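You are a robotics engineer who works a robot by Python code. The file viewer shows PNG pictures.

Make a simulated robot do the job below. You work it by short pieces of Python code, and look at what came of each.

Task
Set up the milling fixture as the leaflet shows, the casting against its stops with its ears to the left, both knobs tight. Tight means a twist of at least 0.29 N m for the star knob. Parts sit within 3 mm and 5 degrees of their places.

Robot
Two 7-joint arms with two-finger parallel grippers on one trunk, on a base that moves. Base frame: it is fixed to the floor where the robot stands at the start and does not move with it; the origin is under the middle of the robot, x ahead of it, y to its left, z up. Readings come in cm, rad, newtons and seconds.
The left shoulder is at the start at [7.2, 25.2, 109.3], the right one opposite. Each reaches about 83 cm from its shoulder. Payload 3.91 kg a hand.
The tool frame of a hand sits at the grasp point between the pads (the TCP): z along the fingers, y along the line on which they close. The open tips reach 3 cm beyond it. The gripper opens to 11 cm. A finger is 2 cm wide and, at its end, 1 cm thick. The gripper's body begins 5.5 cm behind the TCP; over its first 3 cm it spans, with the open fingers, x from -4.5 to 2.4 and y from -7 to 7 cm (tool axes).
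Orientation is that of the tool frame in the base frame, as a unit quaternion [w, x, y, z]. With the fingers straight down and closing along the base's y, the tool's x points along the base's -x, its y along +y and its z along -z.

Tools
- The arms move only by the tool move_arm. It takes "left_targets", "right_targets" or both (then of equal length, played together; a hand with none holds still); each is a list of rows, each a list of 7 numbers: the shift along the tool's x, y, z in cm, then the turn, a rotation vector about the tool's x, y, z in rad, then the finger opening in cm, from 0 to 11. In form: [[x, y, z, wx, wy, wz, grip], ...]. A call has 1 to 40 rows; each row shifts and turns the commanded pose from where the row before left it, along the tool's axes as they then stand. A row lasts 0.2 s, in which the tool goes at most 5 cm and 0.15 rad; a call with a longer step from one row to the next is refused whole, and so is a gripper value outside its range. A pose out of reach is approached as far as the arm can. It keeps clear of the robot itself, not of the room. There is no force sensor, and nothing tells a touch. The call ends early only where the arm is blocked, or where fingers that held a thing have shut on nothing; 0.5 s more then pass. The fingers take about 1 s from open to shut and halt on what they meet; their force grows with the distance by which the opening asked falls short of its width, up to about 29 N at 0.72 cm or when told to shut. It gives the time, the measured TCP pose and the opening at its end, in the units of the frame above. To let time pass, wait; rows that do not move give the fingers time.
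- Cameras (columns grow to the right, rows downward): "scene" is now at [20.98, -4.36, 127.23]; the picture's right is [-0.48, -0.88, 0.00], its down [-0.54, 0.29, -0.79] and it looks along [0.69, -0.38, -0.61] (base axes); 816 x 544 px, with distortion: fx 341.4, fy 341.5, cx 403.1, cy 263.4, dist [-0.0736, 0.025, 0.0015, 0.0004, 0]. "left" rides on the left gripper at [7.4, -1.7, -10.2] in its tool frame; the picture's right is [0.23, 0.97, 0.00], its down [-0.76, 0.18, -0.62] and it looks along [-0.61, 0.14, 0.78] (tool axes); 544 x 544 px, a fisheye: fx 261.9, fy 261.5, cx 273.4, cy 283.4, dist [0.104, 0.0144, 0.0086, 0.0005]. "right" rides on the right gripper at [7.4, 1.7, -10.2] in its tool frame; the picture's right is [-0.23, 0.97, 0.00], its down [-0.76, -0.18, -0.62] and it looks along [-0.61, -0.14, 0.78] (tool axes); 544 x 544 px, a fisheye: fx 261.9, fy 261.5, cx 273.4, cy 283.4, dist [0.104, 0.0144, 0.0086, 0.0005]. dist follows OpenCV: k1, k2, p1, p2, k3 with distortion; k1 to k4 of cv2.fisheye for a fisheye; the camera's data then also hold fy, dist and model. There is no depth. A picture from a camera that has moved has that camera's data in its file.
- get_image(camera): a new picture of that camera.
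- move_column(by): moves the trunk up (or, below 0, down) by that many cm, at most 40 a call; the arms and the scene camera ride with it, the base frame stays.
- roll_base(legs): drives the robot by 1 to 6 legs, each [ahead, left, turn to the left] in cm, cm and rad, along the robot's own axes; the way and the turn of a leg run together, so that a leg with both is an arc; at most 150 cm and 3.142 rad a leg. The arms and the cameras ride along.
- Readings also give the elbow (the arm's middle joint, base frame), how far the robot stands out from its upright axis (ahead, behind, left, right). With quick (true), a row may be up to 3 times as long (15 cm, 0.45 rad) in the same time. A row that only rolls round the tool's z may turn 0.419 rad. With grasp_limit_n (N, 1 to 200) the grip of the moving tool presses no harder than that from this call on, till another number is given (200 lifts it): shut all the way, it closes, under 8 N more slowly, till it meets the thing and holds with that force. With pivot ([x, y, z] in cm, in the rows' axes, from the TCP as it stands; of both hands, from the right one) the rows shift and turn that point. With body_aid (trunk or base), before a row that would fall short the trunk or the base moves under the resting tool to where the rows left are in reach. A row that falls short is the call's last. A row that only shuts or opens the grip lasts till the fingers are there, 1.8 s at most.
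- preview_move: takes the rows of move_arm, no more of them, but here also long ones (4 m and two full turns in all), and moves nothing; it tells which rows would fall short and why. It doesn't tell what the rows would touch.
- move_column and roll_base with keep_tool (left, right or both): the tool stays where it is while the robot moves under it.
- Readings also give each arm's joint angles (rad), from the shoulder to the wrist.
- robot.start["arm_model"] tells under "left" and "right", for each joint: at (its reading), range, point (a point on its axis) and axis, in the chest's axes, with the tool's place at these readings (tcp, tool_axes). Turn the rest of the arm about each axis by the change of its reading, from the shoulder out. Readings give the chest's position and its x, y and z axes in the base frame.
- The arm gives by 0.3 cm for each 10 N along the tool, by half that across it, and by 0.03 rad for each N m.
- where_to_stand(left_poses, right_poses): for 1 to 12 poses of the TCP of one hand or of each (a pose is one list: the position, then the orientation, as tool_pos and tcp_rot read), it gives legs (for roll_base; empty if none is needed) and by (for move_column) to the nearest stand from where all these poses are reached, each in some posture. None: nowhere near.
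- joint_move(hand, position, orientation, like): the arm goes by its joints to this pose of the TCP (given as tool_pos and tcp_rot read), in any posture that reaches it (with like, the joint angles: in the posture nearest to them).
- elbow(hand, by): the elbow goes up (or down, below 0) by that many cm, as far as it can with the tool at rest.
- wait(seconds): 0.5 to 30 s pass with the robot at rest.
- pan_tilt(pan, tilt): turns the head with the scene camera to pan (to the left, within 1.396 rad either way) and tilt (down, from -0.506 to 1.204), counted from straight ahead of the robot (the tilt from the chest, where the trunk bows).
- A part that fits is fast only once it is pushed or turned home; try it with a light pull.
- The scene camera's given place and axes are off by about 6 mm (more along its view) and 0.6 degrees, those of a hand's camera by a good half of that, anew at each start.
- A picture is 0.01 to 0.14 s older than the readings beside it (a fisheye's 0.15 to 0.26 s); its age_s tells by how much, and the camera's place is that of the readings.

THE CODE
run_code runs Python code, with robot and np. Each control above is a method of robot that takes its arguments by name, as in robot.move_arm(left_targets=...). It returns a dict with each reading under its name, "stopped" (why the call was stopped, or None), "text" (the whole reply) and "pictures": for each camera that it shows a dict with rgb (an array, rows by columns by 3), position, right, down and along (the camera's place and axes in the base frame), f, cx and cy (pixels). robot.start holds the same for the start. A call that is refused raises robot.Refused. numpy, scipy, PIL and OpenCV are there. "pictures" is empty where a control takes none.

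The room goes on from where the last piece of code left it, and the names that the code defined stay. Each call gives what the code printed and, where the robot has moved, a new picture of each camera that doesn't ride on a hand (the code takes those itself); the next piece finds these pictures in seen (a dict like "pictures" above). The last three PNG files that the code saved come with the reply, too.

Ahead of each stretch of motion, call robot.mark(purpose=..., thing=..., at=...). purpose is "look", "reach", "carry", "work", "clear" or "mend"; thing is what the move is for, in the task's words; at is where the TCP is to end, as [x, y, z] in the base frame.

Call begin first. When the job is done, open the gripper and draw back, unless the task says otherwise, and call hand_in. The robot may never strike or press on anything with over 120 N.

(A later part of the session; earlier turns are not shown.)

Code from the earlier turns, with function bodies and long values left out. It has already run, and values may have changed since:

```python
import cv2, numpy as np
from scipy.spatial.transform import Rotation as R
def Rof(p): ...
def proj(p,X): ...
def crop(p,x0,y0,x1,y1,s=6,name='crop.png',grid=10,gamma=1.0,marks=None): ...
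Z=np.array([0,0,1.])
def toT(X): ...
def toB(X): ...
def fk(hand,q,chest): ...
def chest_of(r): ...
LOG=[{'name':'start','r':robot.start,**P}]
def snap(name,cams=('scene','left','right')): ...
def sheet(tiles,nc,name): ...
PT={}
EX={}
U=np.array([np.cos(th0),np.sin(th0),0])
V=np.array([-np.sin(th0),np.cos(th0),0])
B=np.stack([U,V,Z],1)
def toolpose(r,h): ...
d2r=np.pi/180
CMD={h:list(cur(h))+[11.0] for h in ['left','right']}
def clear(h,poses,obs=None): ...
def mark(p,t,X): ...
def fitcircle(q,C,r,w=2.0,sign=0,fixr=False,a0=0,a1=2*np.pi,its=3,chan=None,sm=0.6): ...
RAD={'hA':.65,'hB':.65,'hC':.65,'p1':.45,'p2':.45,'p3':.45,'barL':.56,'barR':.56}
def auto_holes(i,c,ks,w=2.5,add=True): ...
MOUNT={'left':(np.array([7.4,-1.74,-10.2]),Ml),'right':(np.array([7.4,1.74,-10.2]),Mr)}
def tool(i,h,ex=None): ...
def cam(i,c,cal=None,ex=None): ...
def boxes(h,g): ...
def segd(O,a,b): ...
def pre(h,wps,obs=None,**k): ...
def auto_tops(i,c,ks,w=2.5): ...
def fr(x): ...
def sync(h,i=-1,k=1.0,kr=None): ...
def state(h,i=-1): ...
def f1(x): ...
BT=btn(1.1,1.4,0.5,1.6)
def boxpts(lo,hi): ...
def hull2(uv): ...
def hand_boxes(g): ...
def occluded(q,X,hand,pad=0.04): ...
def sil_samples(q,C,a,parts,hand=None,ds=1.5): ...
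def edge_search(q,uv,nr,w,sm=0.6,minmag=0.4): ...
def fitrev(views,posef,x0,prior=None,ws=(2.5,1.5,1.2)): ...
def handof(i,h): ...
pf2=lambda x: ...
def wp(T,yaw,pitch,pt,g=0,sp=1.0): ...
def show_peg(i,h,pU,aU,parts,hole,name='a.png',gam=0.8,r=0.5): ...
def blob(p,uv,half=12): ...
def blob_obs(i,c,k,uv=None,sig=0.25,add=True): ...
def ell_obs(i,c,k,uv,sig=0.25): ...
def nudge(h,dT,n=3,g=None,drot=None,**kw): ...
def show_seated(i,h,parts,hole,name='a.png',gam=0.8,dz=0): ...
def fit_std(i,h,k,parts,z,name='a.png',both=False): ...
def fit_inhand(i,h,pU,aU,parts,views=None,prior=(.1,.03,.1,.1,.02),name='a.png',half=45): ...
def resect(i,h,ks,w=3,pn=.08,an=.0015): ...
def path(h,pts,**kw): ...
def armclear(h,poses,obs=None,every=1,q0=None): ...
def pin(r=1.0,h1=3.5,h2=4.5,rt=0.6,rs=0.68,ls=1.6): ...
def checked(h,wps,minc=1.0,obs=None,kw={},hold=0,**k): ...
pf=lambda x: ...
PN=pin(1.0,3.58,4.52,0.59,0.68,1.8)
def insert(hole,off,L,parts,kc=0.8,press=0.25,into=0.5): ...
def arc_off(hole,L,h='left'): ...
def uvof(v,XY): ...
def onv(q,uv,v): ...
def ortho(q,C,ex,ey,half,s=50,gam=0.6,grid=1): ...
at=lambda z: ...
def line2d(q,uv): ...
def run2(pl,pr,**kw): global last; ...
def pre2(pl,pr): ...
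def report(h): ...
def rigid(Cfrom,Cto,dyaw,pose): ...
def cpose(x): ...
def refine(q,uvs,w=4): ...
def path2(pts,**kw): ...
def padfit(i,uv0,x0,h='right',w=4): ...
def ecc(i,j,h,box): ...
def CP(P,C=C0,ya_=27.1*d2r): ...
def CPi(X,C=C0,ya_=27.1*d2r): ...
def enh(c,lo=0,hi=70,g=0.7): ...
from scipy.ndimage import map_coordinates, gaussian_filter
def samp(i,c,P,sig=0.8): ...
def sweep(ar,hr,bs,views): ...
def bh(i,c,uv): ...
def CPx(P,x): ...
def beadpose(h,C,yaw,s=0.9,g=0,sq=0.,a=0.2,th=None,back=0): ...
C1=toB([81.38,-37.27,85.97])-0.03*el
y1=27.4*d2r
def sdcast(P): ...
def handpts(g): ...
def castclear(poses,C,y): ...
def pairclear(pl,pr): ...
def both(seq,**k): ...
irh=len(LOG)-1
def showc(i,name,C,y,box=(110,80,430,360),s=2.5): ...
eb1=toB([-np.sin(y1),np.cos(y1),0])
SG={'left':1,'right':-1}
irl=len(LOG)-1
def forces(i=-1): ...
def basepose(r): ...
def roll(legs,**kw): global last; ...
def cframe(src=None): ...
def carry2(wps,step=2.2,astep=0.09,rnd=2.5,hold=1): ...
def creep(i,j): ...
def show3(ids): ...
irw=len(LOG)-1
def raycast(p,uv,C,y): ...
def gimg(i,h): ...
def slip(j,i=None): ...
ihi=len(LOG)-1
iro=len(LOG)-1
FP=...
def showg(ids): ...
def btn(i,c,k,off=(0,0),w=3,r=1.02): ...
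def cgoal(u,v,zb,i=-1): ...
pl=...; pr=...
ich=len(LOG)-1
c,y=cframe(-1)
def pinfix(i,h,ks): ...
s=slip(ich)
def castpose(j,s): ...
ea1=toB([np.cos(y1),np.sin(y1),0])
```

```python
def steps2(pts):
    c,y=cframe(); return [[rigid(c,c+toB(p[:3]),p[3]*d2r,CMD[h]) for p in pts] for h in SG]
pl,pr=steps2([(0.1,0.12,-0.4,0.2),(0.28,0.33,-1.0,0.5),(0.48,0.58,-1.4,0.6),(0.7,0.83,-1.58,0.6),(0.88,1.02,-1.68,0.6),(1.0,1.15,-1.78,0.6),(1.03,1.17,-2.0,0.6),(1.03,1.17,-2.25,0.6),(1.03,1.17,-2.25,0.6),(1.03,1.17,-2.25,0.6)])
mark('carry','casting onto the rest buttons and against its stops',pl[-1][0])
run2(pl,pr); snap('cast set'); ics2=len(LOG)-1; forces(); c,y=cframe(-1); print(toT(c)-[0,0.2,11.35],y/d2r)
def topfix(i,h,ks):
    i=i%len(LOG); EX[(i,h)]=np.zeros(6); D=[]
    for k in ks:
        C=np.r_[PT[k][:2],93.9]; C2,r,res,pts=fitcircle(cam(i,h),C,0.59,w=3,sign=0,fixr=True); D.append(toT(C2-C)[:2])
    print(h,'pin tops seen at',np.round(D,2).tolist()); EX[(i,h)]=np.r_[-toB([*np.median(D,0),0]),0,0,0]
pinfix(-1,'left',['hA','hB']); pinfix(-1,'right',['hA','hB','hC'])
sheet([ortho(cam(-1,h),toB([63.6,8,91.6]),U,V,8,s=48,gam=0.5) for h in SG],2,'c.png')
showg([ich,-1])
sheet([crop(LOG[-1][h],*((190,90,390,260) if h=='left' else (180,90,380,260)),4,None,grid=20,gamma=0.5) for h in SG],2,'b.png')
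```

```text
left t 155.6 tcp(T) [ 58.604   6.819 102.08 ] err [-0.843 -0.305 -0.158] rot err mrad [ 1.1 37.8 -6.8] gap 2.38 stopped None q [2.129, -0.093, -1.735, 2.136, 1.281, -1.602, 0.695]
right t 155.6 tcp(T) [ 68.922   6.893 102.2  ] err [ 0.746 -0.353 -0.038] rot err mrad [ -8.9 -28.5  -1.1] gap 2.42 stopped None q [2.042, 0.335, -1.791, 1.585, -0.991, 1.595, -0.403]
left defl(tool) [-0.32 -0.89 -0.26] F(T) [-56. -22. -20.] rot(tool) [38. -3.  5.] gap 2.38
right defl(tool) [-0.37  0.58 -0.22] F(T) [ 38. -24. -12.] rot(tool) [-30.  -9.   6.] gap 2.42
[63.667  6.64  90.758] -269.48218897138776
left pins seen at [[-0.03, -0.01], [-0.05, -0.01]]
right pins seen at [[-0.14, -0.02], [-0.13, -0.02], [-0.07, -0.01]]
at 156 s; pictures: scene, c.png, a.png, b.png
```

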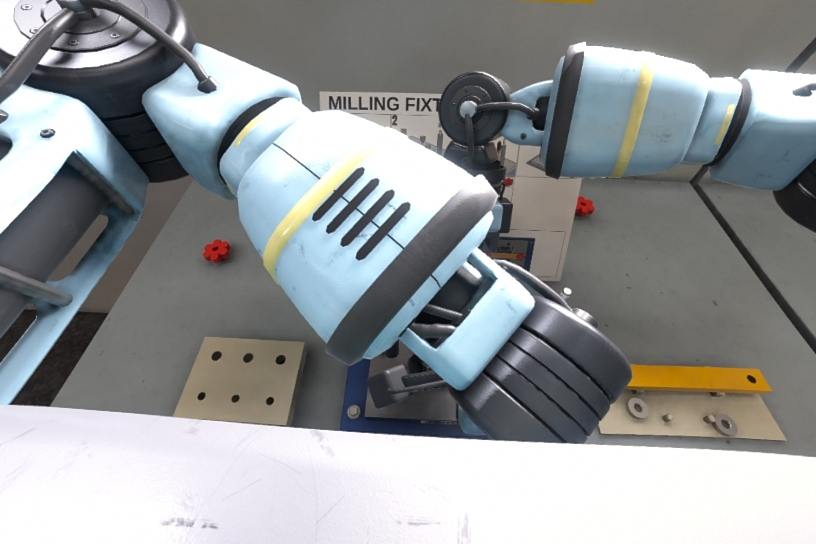

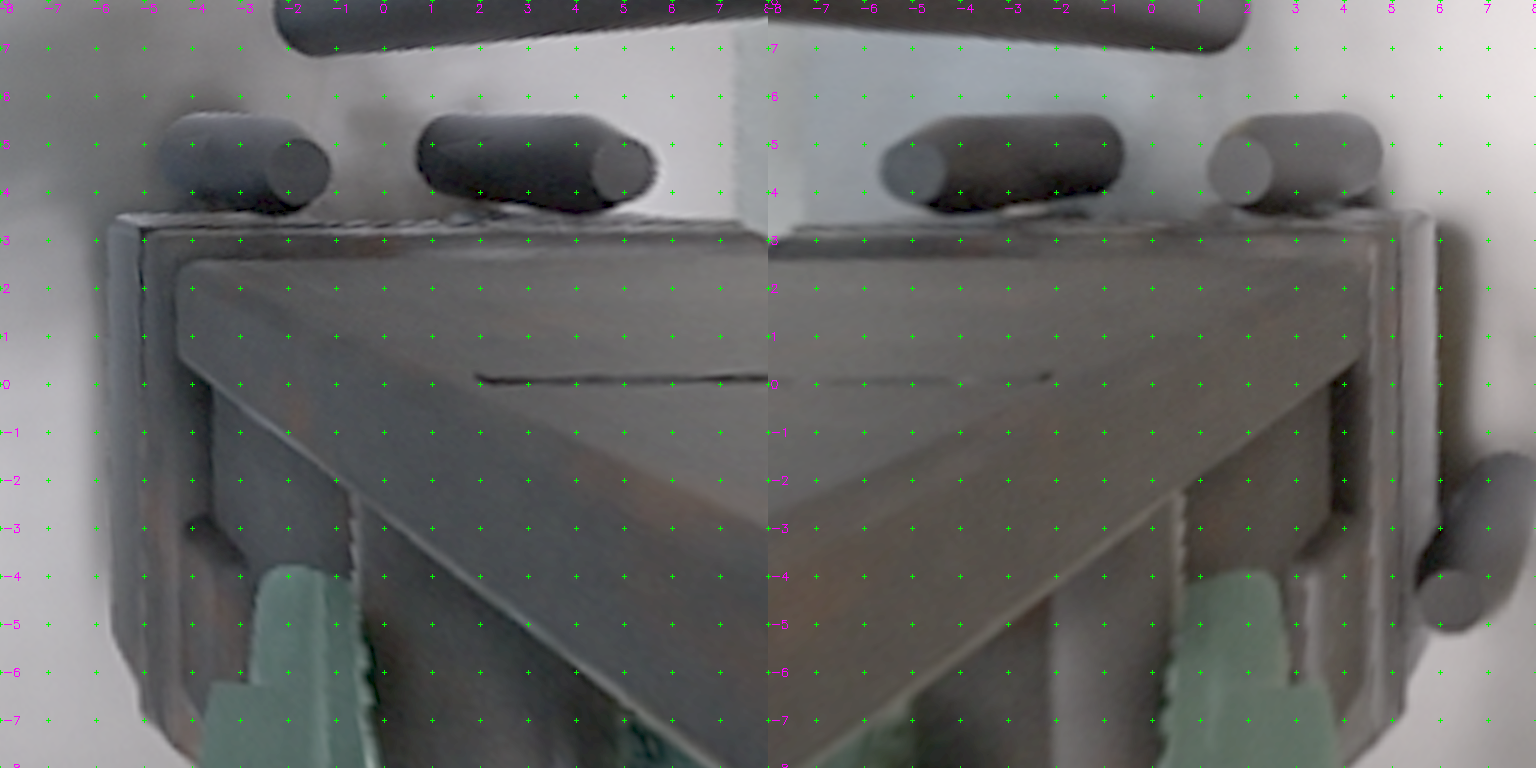

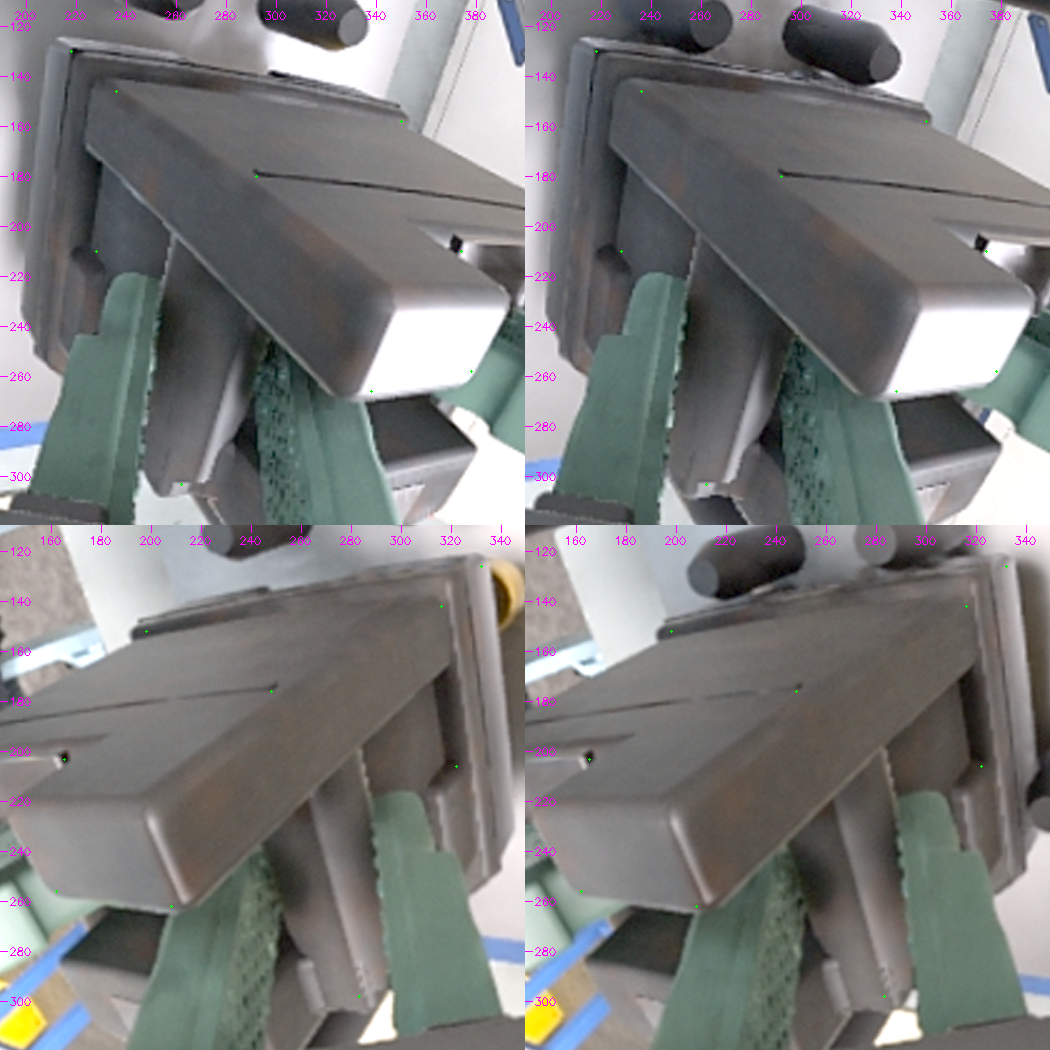

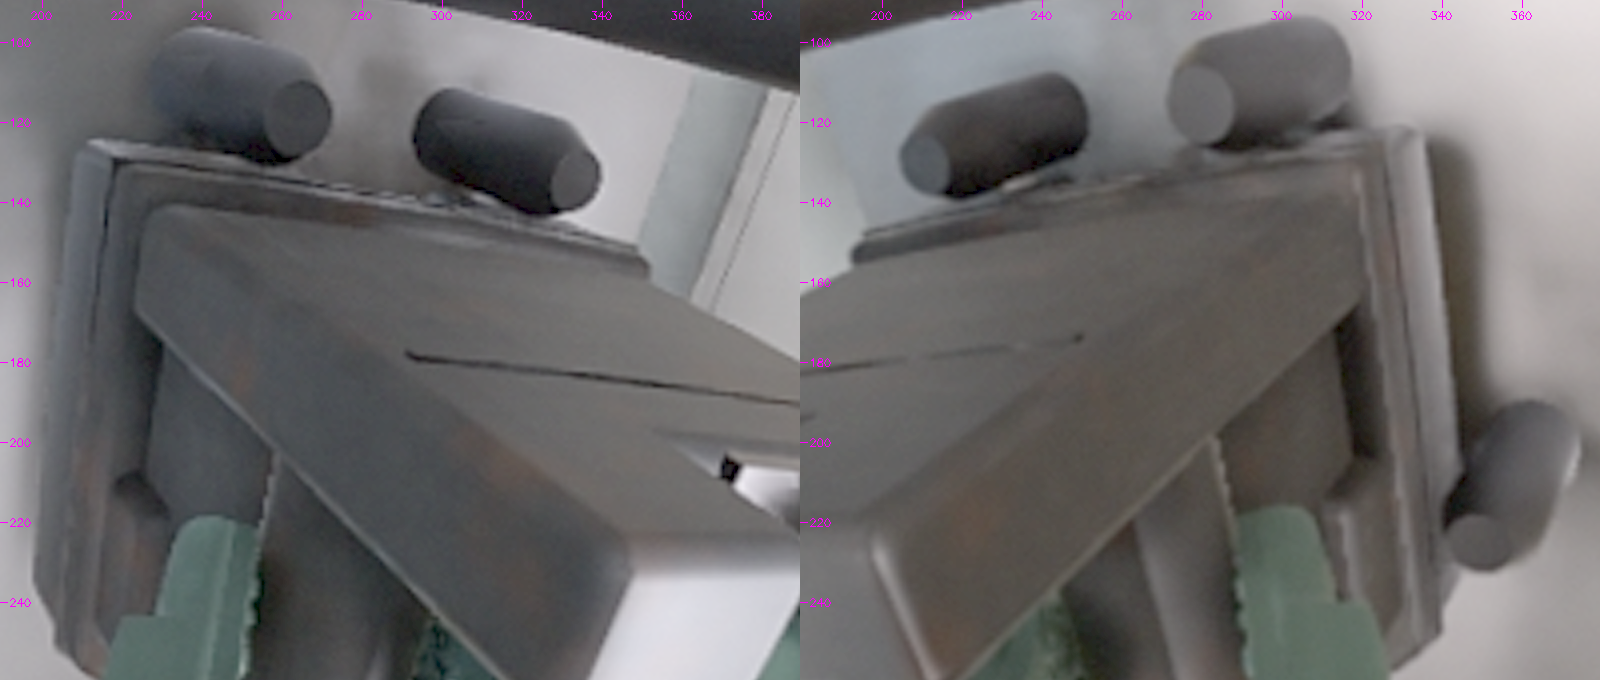

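```python
def avgpic(c,n=6):
    return np.mean([robot.get_image(camera=c)['pictures'][c]['rgb'].astype(float) for _ in range(n)],0)
for h in SG: LOG[ics2][h]=dict(LOG[ics2][h],rgb=avgpic(h).round().astype(np.uint8))
t=[]
for h,k,o in [('left','hA',(0,-1)),('left','hB',(0,-1)),('right','hC',(-1,0)),('right','hA',(0,-1)),('right','hB',(0,-1))]:
    t.append(ortho(cam(ics2,h),np.r_[PT[k][:2],90.9]+toB([*o,0]),U,V,2.5,s=100,gam=0.55))
sheet(t,3,'a.png')
print([toT(cam(ics2,h)['position']) for h in SG])
```

```text
[array([ 52.342,  13.886, 110.166]), array([ 75.27 ,  14.05 , 110.191])]
at 156 s; pictures: a.png
```

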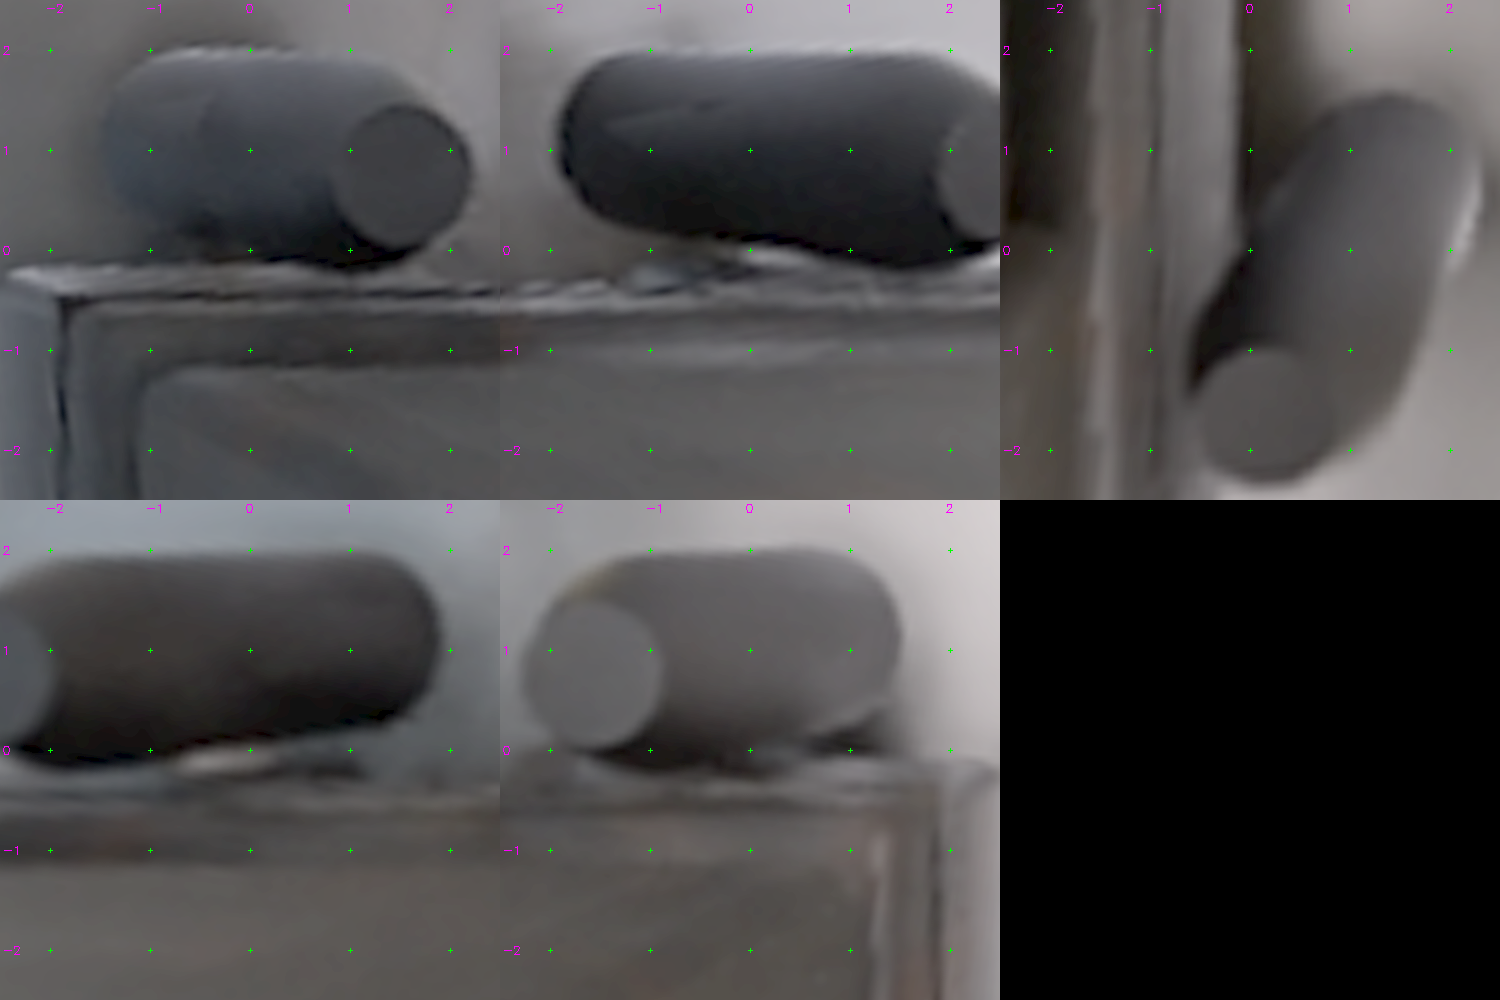

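```python
pl,pr=steps2([(0.04,0.08,0.25,0),(0.1,0.18,0.45,0),(0.1,0.2,0.45,0),(0.08,0.15,0.2,0),(0.02,0.03,-0.05,0),(0,0,-0.05,0),(0,0,-0.05,0)])
mark('work','casting: press it against its stops',pl[-1][0])
run2(pl,pr); snap('cast pressed'); icp=len(LOG)-1; forces(); c,y=cframe(-1); print(toT(c)-[0,0.2,11.35],y/d2r)
for h in SG: LOG[icp][h]=dict(LOG[icp][h],rgb=avgpic(h).round().astype(np.uint8))
pinfix(-1,'left',['hA','hB']); pinfix(-1,'right',['hA','hB','hC'])
t=[]
for h,k,o in [('left','hA',(0,-1)),('left','hB',(0,-1)),('right','hC',(-1,0)),('right','hA',(0,-1)),('right','hB',(0,-1))]:
    t.append(ortho(cam(icp,h),np.r_[PT[k][:2],90.9]+toB([*o,0]),U,V,2.5,s=100,gam=0.55))
sheet(t,3,'a.png')
sheet([ortho(cam(-1,h),toB([63.6,8,91.6]),U,V,8,s=48,gam=0.5) for h in SG],2,'c.png')
```

```text
left t 157.1 tcp(T) [ 58.653   7.083 102.03 ] err [-0.793 -0.04  -0.158] rot err mrad [ 2.9 36.9 -6.4] gap 2.38 stopped None q [2.129, -0.091, -1.735, 2.138, 1.281, -1.604, 0.691]
right t 157.1 tcp(T) [ 68.997   7.14  102.22 ] err [ 0.822 -0.106  0.032] rot err mrad [ -7.7 -29.2  -3.2] gap 2.42 stopped None q [2.04, 0.333, -1.787, 1.58, -0.993, 1.595, -0.403]
left defl(tool) [-0.1  -0.76 -0.3 ] F(T) [-49.  -7. -15.] rot(tool) [37. -2.  7.] gap 2.38
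right defl(tool) [-0.14  0.68 -0.35] F(T) [ 46.  -9. -11.] rot(tool) [-31.  -6.   6.] gap 2.42
[63.789  6.862 90.789] -269.4560648005299
left pins seen at [[-0.05, 0.03], [-0.0, 0.13]]
right pins seen at [[-0.17, 0.08], [-0.13, 0.1], [-0.04, 0.03]]
at 157 s; pictures: scene, a.png, c.png
```

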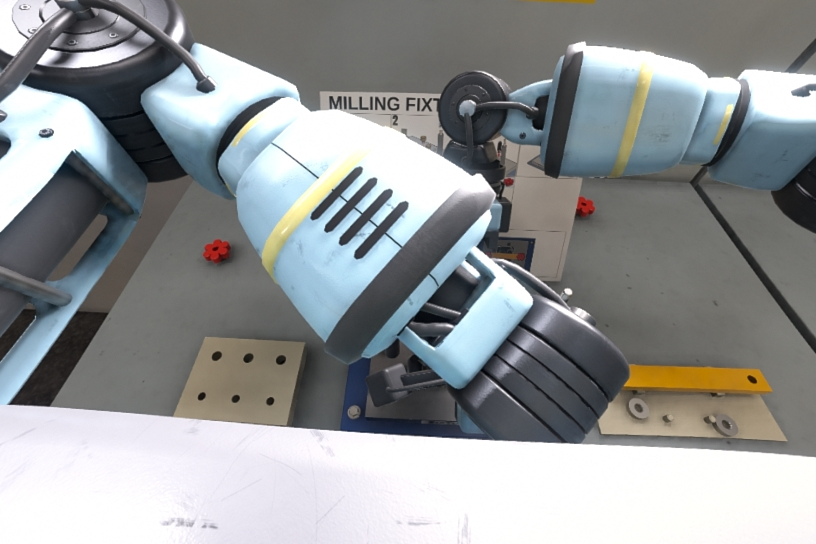

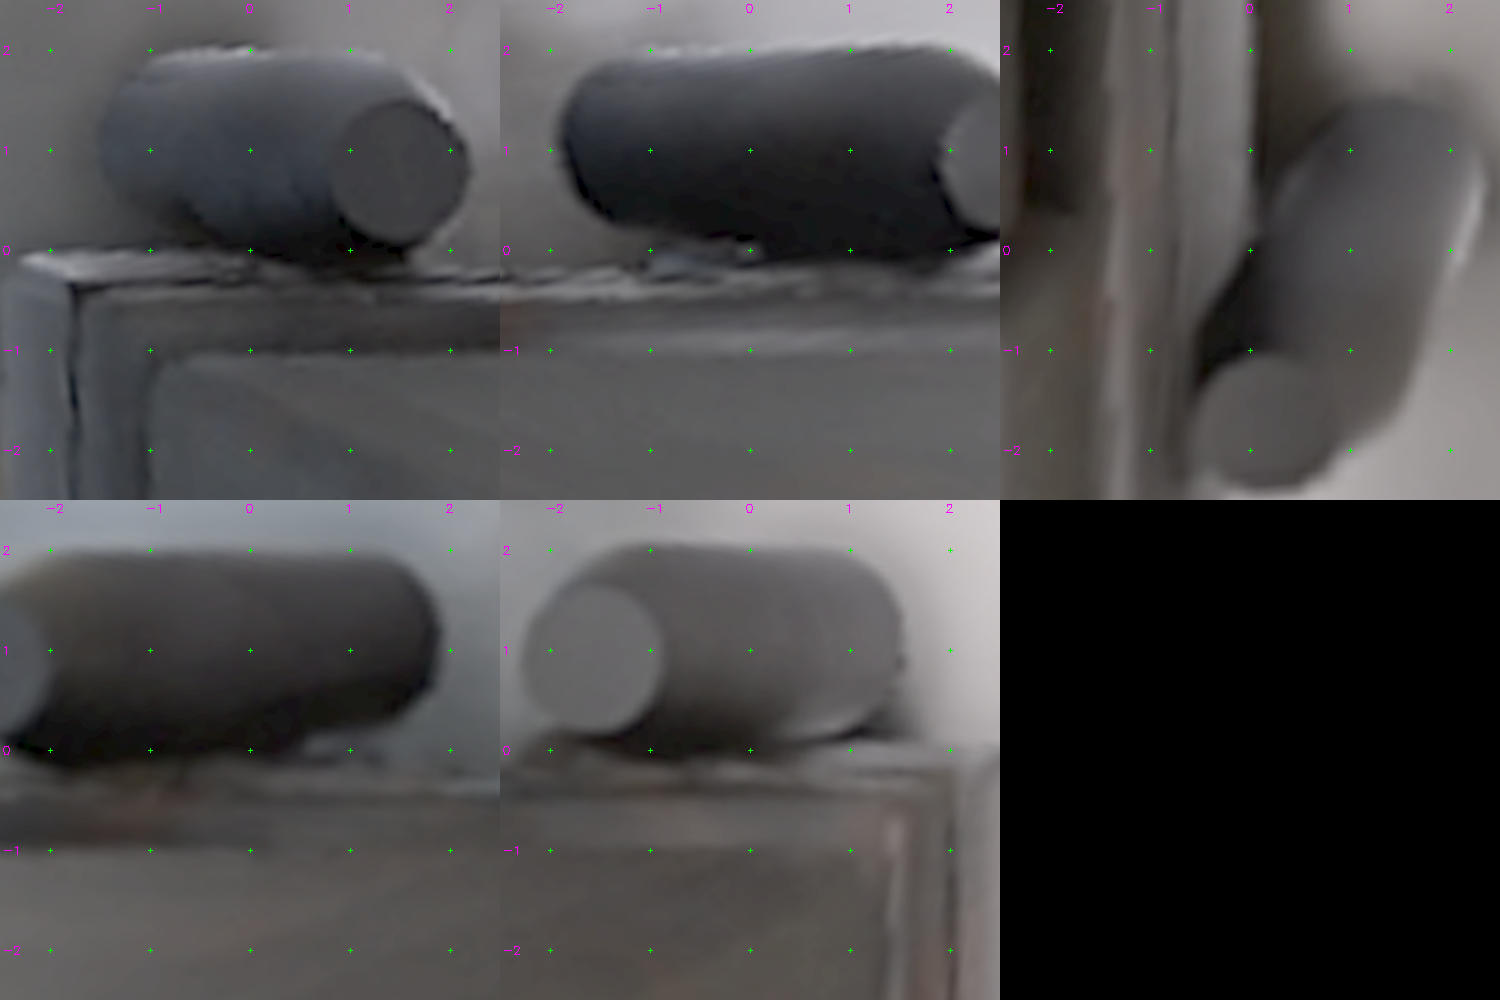

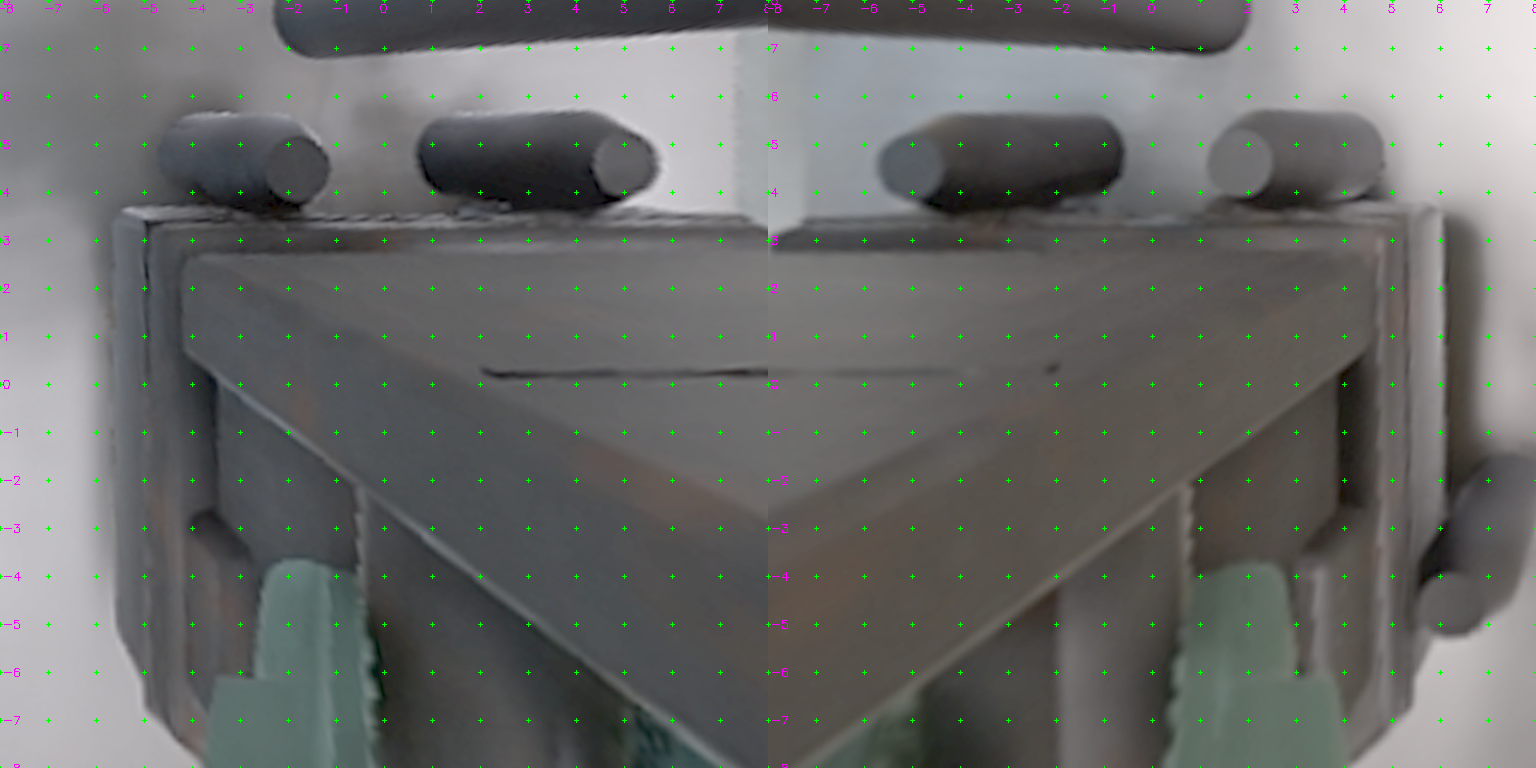

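```python
def edgepos(i,h,P0,d,nrm,L,w=0.5,chan=(1,1,1),sign=0,raw=True):
    q=cam(i,h,None,np.zeros(6)) if raw else cam(i,h)
    s=np.arange(-w,w,0.01); l=np.linspace(0,L,40); P=toB(P0)+l[:,None,None]*toB(d)+s[None,:,None]*toB(nrm)
    uv=proj(q,P.reshape(-1,3)); g=map_coordinates(q['rgb'].astype(float)@np.array(chan,float),[uv[:,1],uv[:,0]],order=3).reshape(40,-1).mean(0)
    dg=gaussian_filter(np.gradient(g),3); dg=np.abs(dg) if sign==0 else sign*dg
    return round(float(np.dot(P0,nrm)+s[dg.argmax()]),2)
POST=[[(0,1.1),(13.6,1.1)]]
for i in (ich,ics2,icp):
    zb=92.55 if i==ich else 90.98; du=-0.8 if i==ich else 0; dv=-0.9 if i==ich else 0
    print(LOG[i]['name'])
    print(' left: plate front',edgepos(i,'left',[54.15,3,89.38],[0,1,0],[1,0,0],12,chan=(1,0,-1)),'plate back',edgepos(i,'left',[73.15,12.5,89.38],[0,1,0],[1,0,0],2),'cast front',edgepos(i,'left',[58+du,3,zb],[0,1,0],[1,0,0],6),'pad',edgepos(i,'left',[58.5+du,11.6+dv,zb],[1,0,0],[0,1,0],1,w=0.3,sign=-1))
    print(' right: plate front',edgepos(i,'right',[54.15,12.5,89.38],[0,1,0],[1,0,0],2),'plate back',edgepos(i,'right',[73.15,7,89.38],[0,1,0],[1,0,0],9,chan=(1,0,-1)),'cast back',edgepos(i,'right',[69.45+du,6,zb],[0,1,0],[1,0,0],2,sign=-1),'pad',edgepos(i,'right',[68+du,11.6+dv,zb],[1,0,0],[0,1,0],0.9,w=0.3))
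    for h in SG:
        q=cam(i,h,None,np.zeros(6)); x,E,res=fitrev([(q,None)],lambda x:(toB([x[0],x[1],89.38]),Z,[[(0,x[2]),(9,x[2])]]),[63.6,16.0,1.1],ws=(3,2,1.2)); print('  post',h,x.round(2),round(res,2))
        for k in ['hA','hB']+(['hC'] if h=='right' else []):
            C=np.r_[PT[k][:2],93.9]; C2,r,res,pts=fitcircle(q,C,0.59,w=3,sign=0,fixr=True); print('   top',k,toT(C2-C)[:2].round(2),end='')
        print()
sheet([ortho(cam(icp,h,None,np.zeros(6)),toB([63.65,10,89.38]),U,V,12,s=33,gam=0.6) for h in SG],2,'c.png')
```

```text
cast hover
 left: plate front 53.95 plate back 73.14 cast front 56.82 pad 10.75
 right: plate front 53.93 plate back 73.09 cast back 68.48 pad 10.59
  post left [63.47 16.1   1.1 ] 0.19
   top hA [0.03 0.05]   top hB [0.   0.06]
  post right [63.31 16.07  1.1 ] 0.2
   top hA [-0.11  0.01]   top hB [-0.11  0.01]   top hC [-0.06 -0.03]
cast set
 left: plate front 53.97 plate back 73.06 cast front 57.65 pad 11.46
 right: plate front 53.65 plate back 73.06 cast back 69.22 pad 11.54
  post left [63.41 16.02  1.09] 0.21
   top hA [-0.03 -0.02]   top hB [-0.08 -0.  ]
  post right [63.28 16.06  1.1 ] 0.26
   top hA [-0.11 -0.01]   top hB [-0.11  0.  ]   top hC [-0.07 -0.  ]
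cast pressed
 left: plate front 53.94 plate back 73.07 cast front 58.15 pad 11.68
 right: plate front 53.94 plate back 73.08 cast back 69.38 pad 11.55
  post left [63.41 16.06  1.1 ] 0.25
   top hA [-0.04  0.13]   top hB [-0.02  0.2 ]
  post right [63.3  16.11  1.09] 0.26
   top hA [-0.12  0.16]   top hB [-0.09  0.23]   top hC [-0.03  0.03]
at 157 s; pictures: c.png
```

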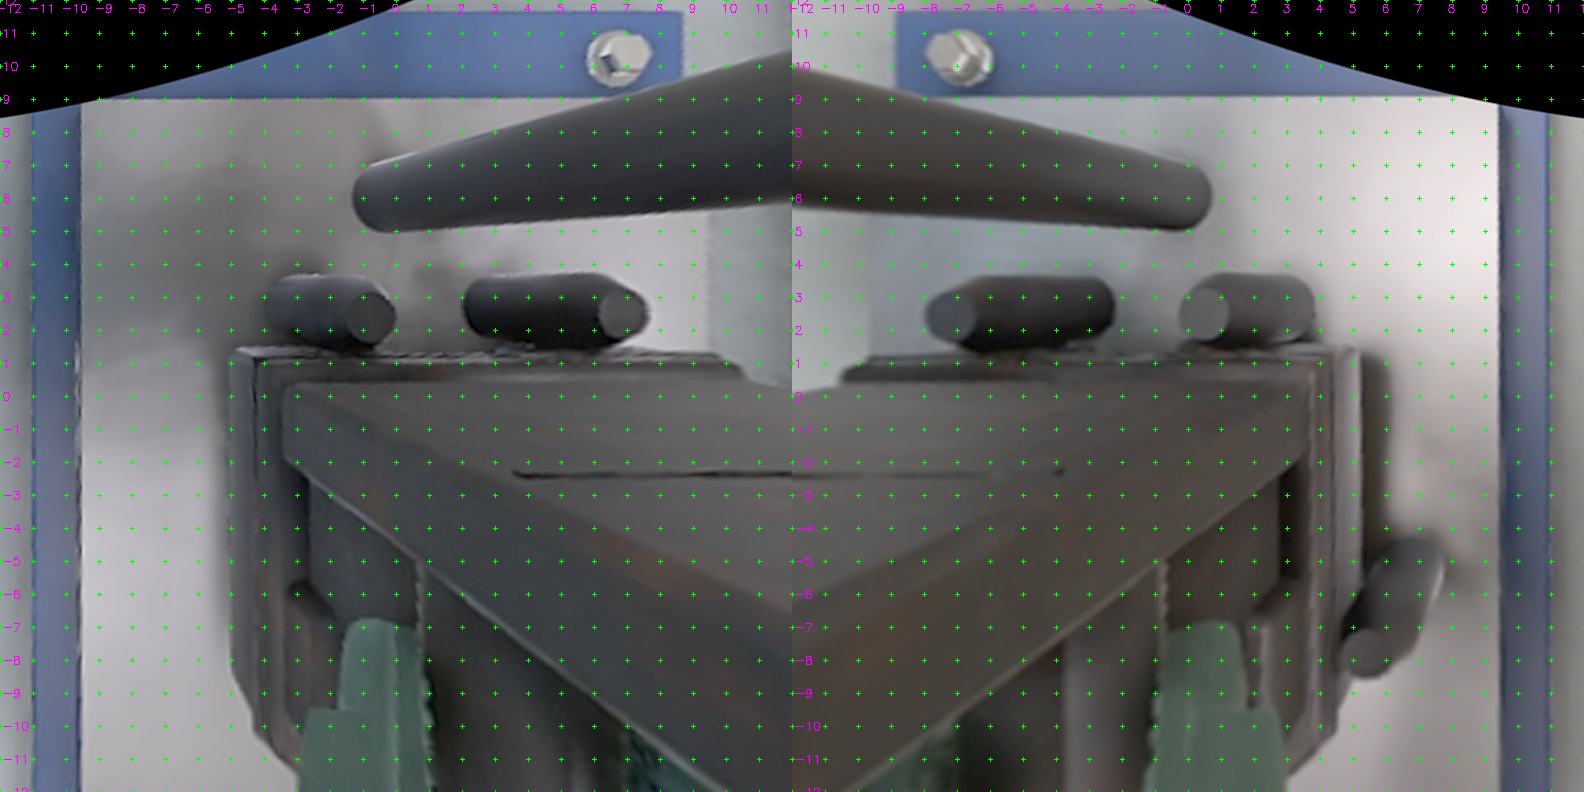

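```python
pl,pr=steps2([(-0.1,-0.06,0.3,-0.1),(-0.22,-0.14,0.55,-0.25),(-0.25,-0.16,0.55,-0.3),(-0.24,-0.15,0.25,-0.3),(-0.2,-0.12,0.0,-0.3),(-0.2,-0.12,0.0,-0.3),(-0.2,-0.12,0.0,-0.3)])
mark('work','casting: ease it so it just meets its stops',pl[-1][0])
run2(pl,pr); snap('cast eased'); ice=len(LOG)-1; forces(); c,y=cframe(-1); print(toT(c)-[0,0.2,11.35],y/d2r)
for h in SG: LOG[ice][h]=dict(LOG[ice][h],rgb=avgpic(h).round().astype(np.uint8))
def castmeas(i):
    zb=90.98; print(LOG[i]['name'])
    L_=[edgepos(i,'left',[54.05,3,89.38],[0,1,0],[1,0,0],12,chan=(1,0,-1)),edgepos(i,'left',[58,19,89.38],[1,0,0],[0,1,0],10,chan=(1,0,-1)),edgepos(i,'left',[58.05,3,zb],[0,1,0],[1,0,0],6,w=0.25),edgepos(i,'left',[58.5,11.6,zb],[1,0,0],[0,1,0],1,w=0.3,sign=-1)]
    R_=[edgepos(i,'right',[73.1,7,89.38],[0,1,0],[1,0,0],9,chan=(1,0,-1)),edgepos(i,'right',[59,19,89.38],[1,0,0],[0,1,0],10,chan=(1,0,-1)),edgepos(i,'right',[69.35,6,zb],[0,1,0],[1,0,0],2,sign=-1)]
    print(' front edge - plate front',round(L_[2]-L_[0],2),'plate back - back edge',round(R_[0]-R_[2],2),'plate left - pad',round(L_[1]-L_[3],2))
    for h,X in zip(SG,(L_,R_)):
        q=cam(i,h,None,np.zeros(6)); print('  ',h,'tcp rel. plate',(toT(tool(i,h,np.zeros(6))[0])[:2]-X[:2]).round(2),end='')
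        for k in ['hA','hB']+(['hC'] if h=='right' else []):
            C=np.r_[PT[k][:2],93.9]; C2,r,res,pts=fitcircle(q,C,0.59,w=3,sign=0,fixr=True); print('   top',k,(toT(C2)[:2]-X[:2]).round(2),end='')
        print()
for i in (ics2,icp,ice): castmeas(i)
pinfix(-1,'left',['hA','hB']); pinfix(-1,'right',['hA','hB','hC'])
t=[]
for h,k,o in [('left','hA',(0,-1)),('left','hB',(0,-1)),('right','hC',(-1,0)),('right','hA',(0,-1)),('right','hB',(0,-1))]:
    t.append(ortho(cam(ice,h),np.r_[PT[k][:2],90.9]+toB([*o,0]),U,V,2.5,s=100,gam=0.55))
sheet(t,3,'a.png')
```

```text
left t 158.6 tcp(T) [ 58.533   6.928 102.1  ] err [-0.714 -0.098 -0.088] rot err mrad [ 5.2 35.9 -2.4] gap 2.38 stopped None q [2.129, -0.096, -1.735, 2.135, 1.281, -1.607, 0.691]
right t 158.6 tcp(T) [ 69.     6.89 102.13] err [ 1.024 -0.213 -0.058] rot err mrad [ -5.3 -33.    0.4] gap 2.42 stopped None q [2.04, 0.34, -1.784, 1.588, -0.995, 1.592, -0.4]
left defl(tool) [-0.12 -0.62 -0.22] F(T) [-40.  -8. -13.] rot(tool) [36.  1.  4.] gap 2.38
right defl(tool) [-0.13  0.89 -0.43] F(T) [ 59.  -9. -15.] rot(tool) [-33.  -6.   2.] gap 2.42
[63.781  6.74  90.772] -269.5868927609519
cast set
 front edge - plate front 4.07 plate back - back edge 3.84 plate left - pad 7.51
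   left tcp rel. plate [  4.57 -12.18]   top hA [ 6.65 -6.36]   top hB [12.59 -6.34]
   right tcp rel. plate [ -4.27 -12.13]   top hA [-12.51  -6.4 ]   top hB [-6.53 -6.38]   top hC [ -2.66 -14.29]
cast pressed
 front edge - plate front 4.21 plate back - back edge 3.7 plate left - pad 7.34
   left tcp rel. plate [  4.7  -12.01]   top hA [ 6.68 -6.26]   top hB [12.68 -6.19]
   right tcp rel. plate [ -4.14 -11.98]   top hA [-12.55  -6.3 ]   top hB [-6.53 -6.23]   top hC [ -2.64 -14.32]
cast eased
 front edge - plate front 4.17 plate back - back edge 3.73 plate left - pad 7.39
   left tcp rel. plate [  4.65 -12.08]   top hA [ 6.67 -6.37]   top hB [12.63 -6.33]
   right tcp rel. plate [ -4.21 -12.03]   top hA [-12.49  -6.37]   top hB [-6.51 -6.35]   top hC [ -2.67 -14.27]
left pins seen at [[-0.04, -0.02], [-0.03, -0.01]]
right pins seen at [[-0.02, -0.02], [0.02, 0.01], [0.05, 0.01]]
at 159 s; pictures: scene, a.png
```

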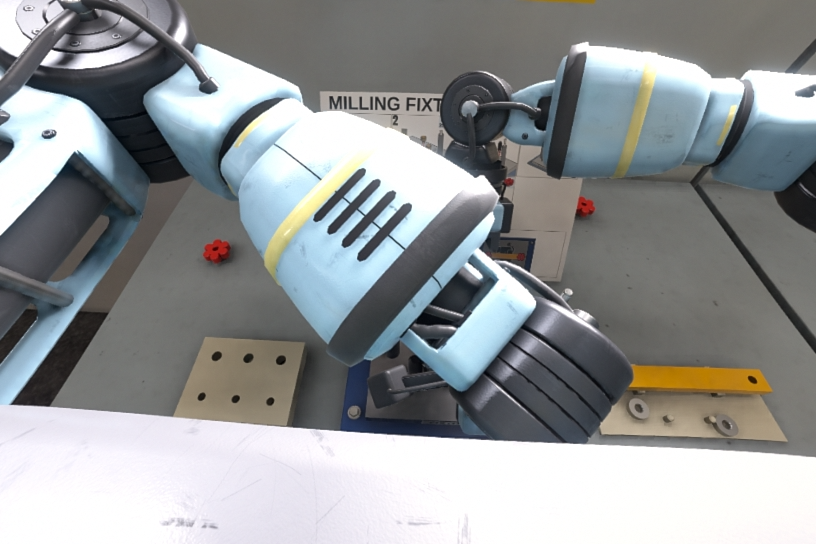

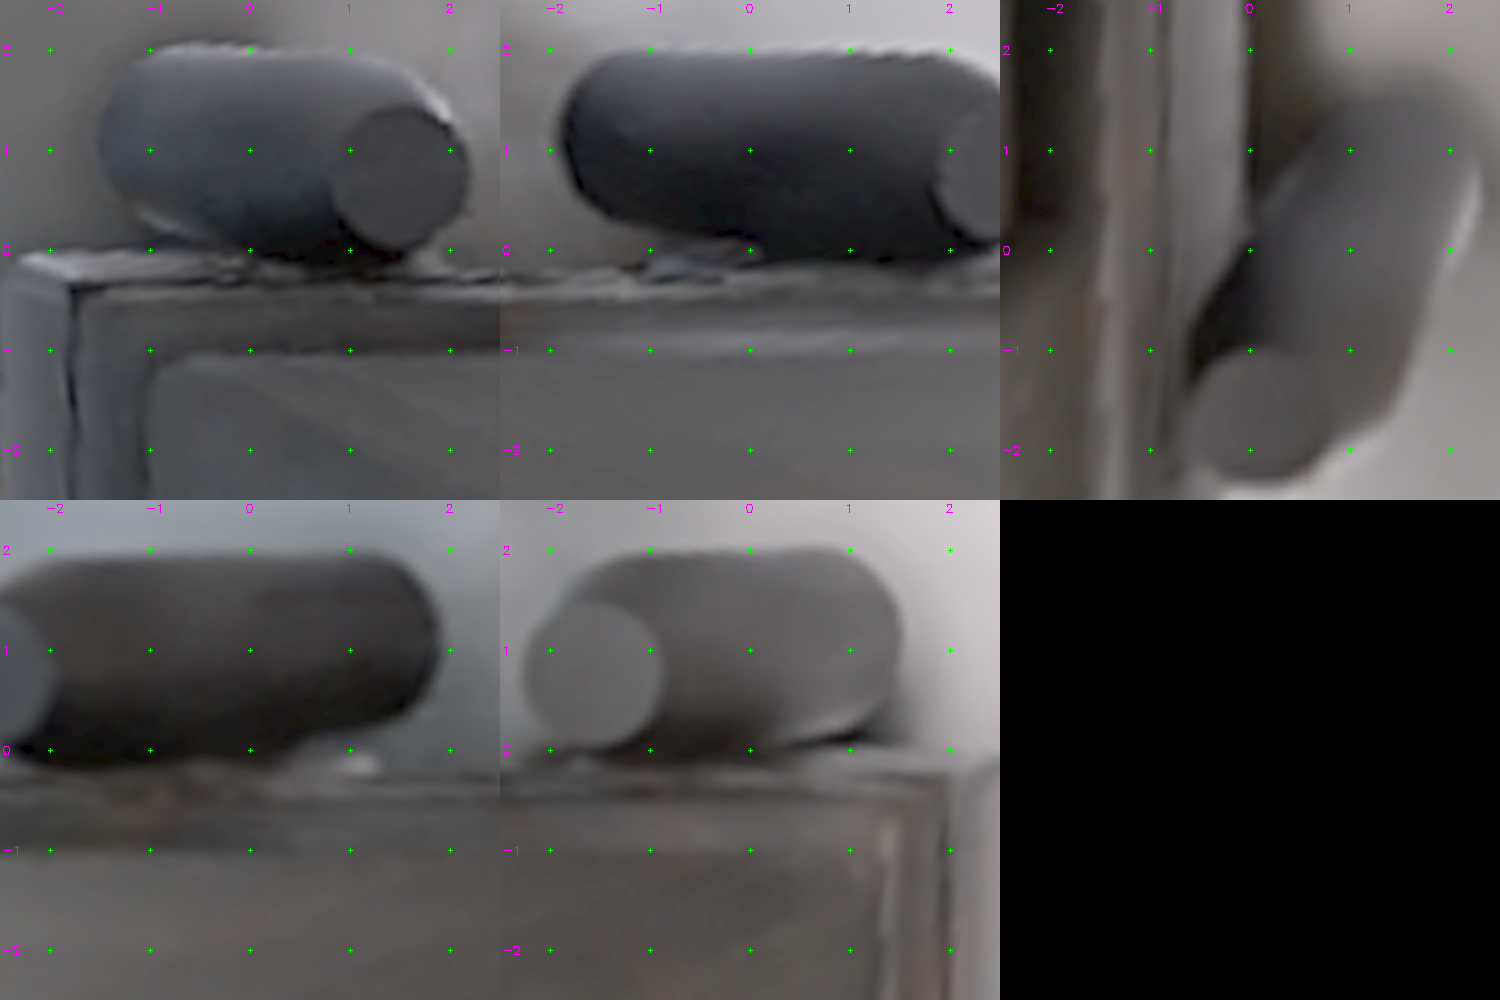

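```python
def views(X,maxd=60,lo=0):
    out=[]
    for i in range(lo,len(LOG)):
        for c in ('left','right','scene'):
            if c in LOG[i]:
                p=cam(i,c); d=X-p['position']; uv=proj(p,X); H,W=p['rgb'].shape[:2]
                if d@p['along']/np.linalg.norm(d)>0.45 and 5<uv[0]<W-5 and 5<uv[1]<(430 if c=='scene' else 310) and np.linalg.norm(d)<maxd: out.append((i,c,round(np.linalg.norm(d))))
    return out
for k in ('knobL','knobR'): print(k,views(PT[k],45))
print(views(toB([55.5,-25,87]),45))
t=[ortho(cam(i,c),PT['knobL'],-V,U,4,s=45) for i,c in [(1,'scene'),(22,'left'),(41,'left'),(47,'left')]]+[ortho(cam(i,c),PT['knobR'],-V,U,4,s=45) for i,c in [(53,'right'),(58,'right'),(58,'left'),(68,'left')]]
sheet(t,4,'a.png')
t=[]
for i in (58,68,69):
    c=proj(cam(i,'scene'),toB([58,-27,87.5])); t.append(crop(LOG[i]['scene'],c[0]-105,c[1]-42,c[0]+105,c[1]+42,6,None,gamma=0.8))
sheet(t,1,'b.png')
```

```text
knobL [(8, 'left', 43), (35, 'left', 38), (41, 'left', 35), (47, 'left', 35), (48, 'left', 35)]
knobR [(48, 'right', 34), (53, 'left', 34), (53, 'right', 29), (54, 'right', 29), (55, 'right', 29), (56, 'right', 30), (57, 'right', 30), (58, 'right', 30), (67, 'left', 31)]
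[(1, 'right', 44), (2, 'right', 44), (12, 'left', 42), (13, 'left', 42), (14, 'left', 42), (18, 'left', 38), (19, 'left', 38), (20, 'left', 38), (21, 'left', 37), (47, 'right', 44), (53, 'right', 37), (54, 'right', 37), (55, 'right', 37), (56, 'right', 39), (57, 'right', 39), (58, 'right', 39), (67, 'right', 42), (68, 'left', 32), (68, 'right', 43)]
at 159 s; pictures: a.png, b.png
```

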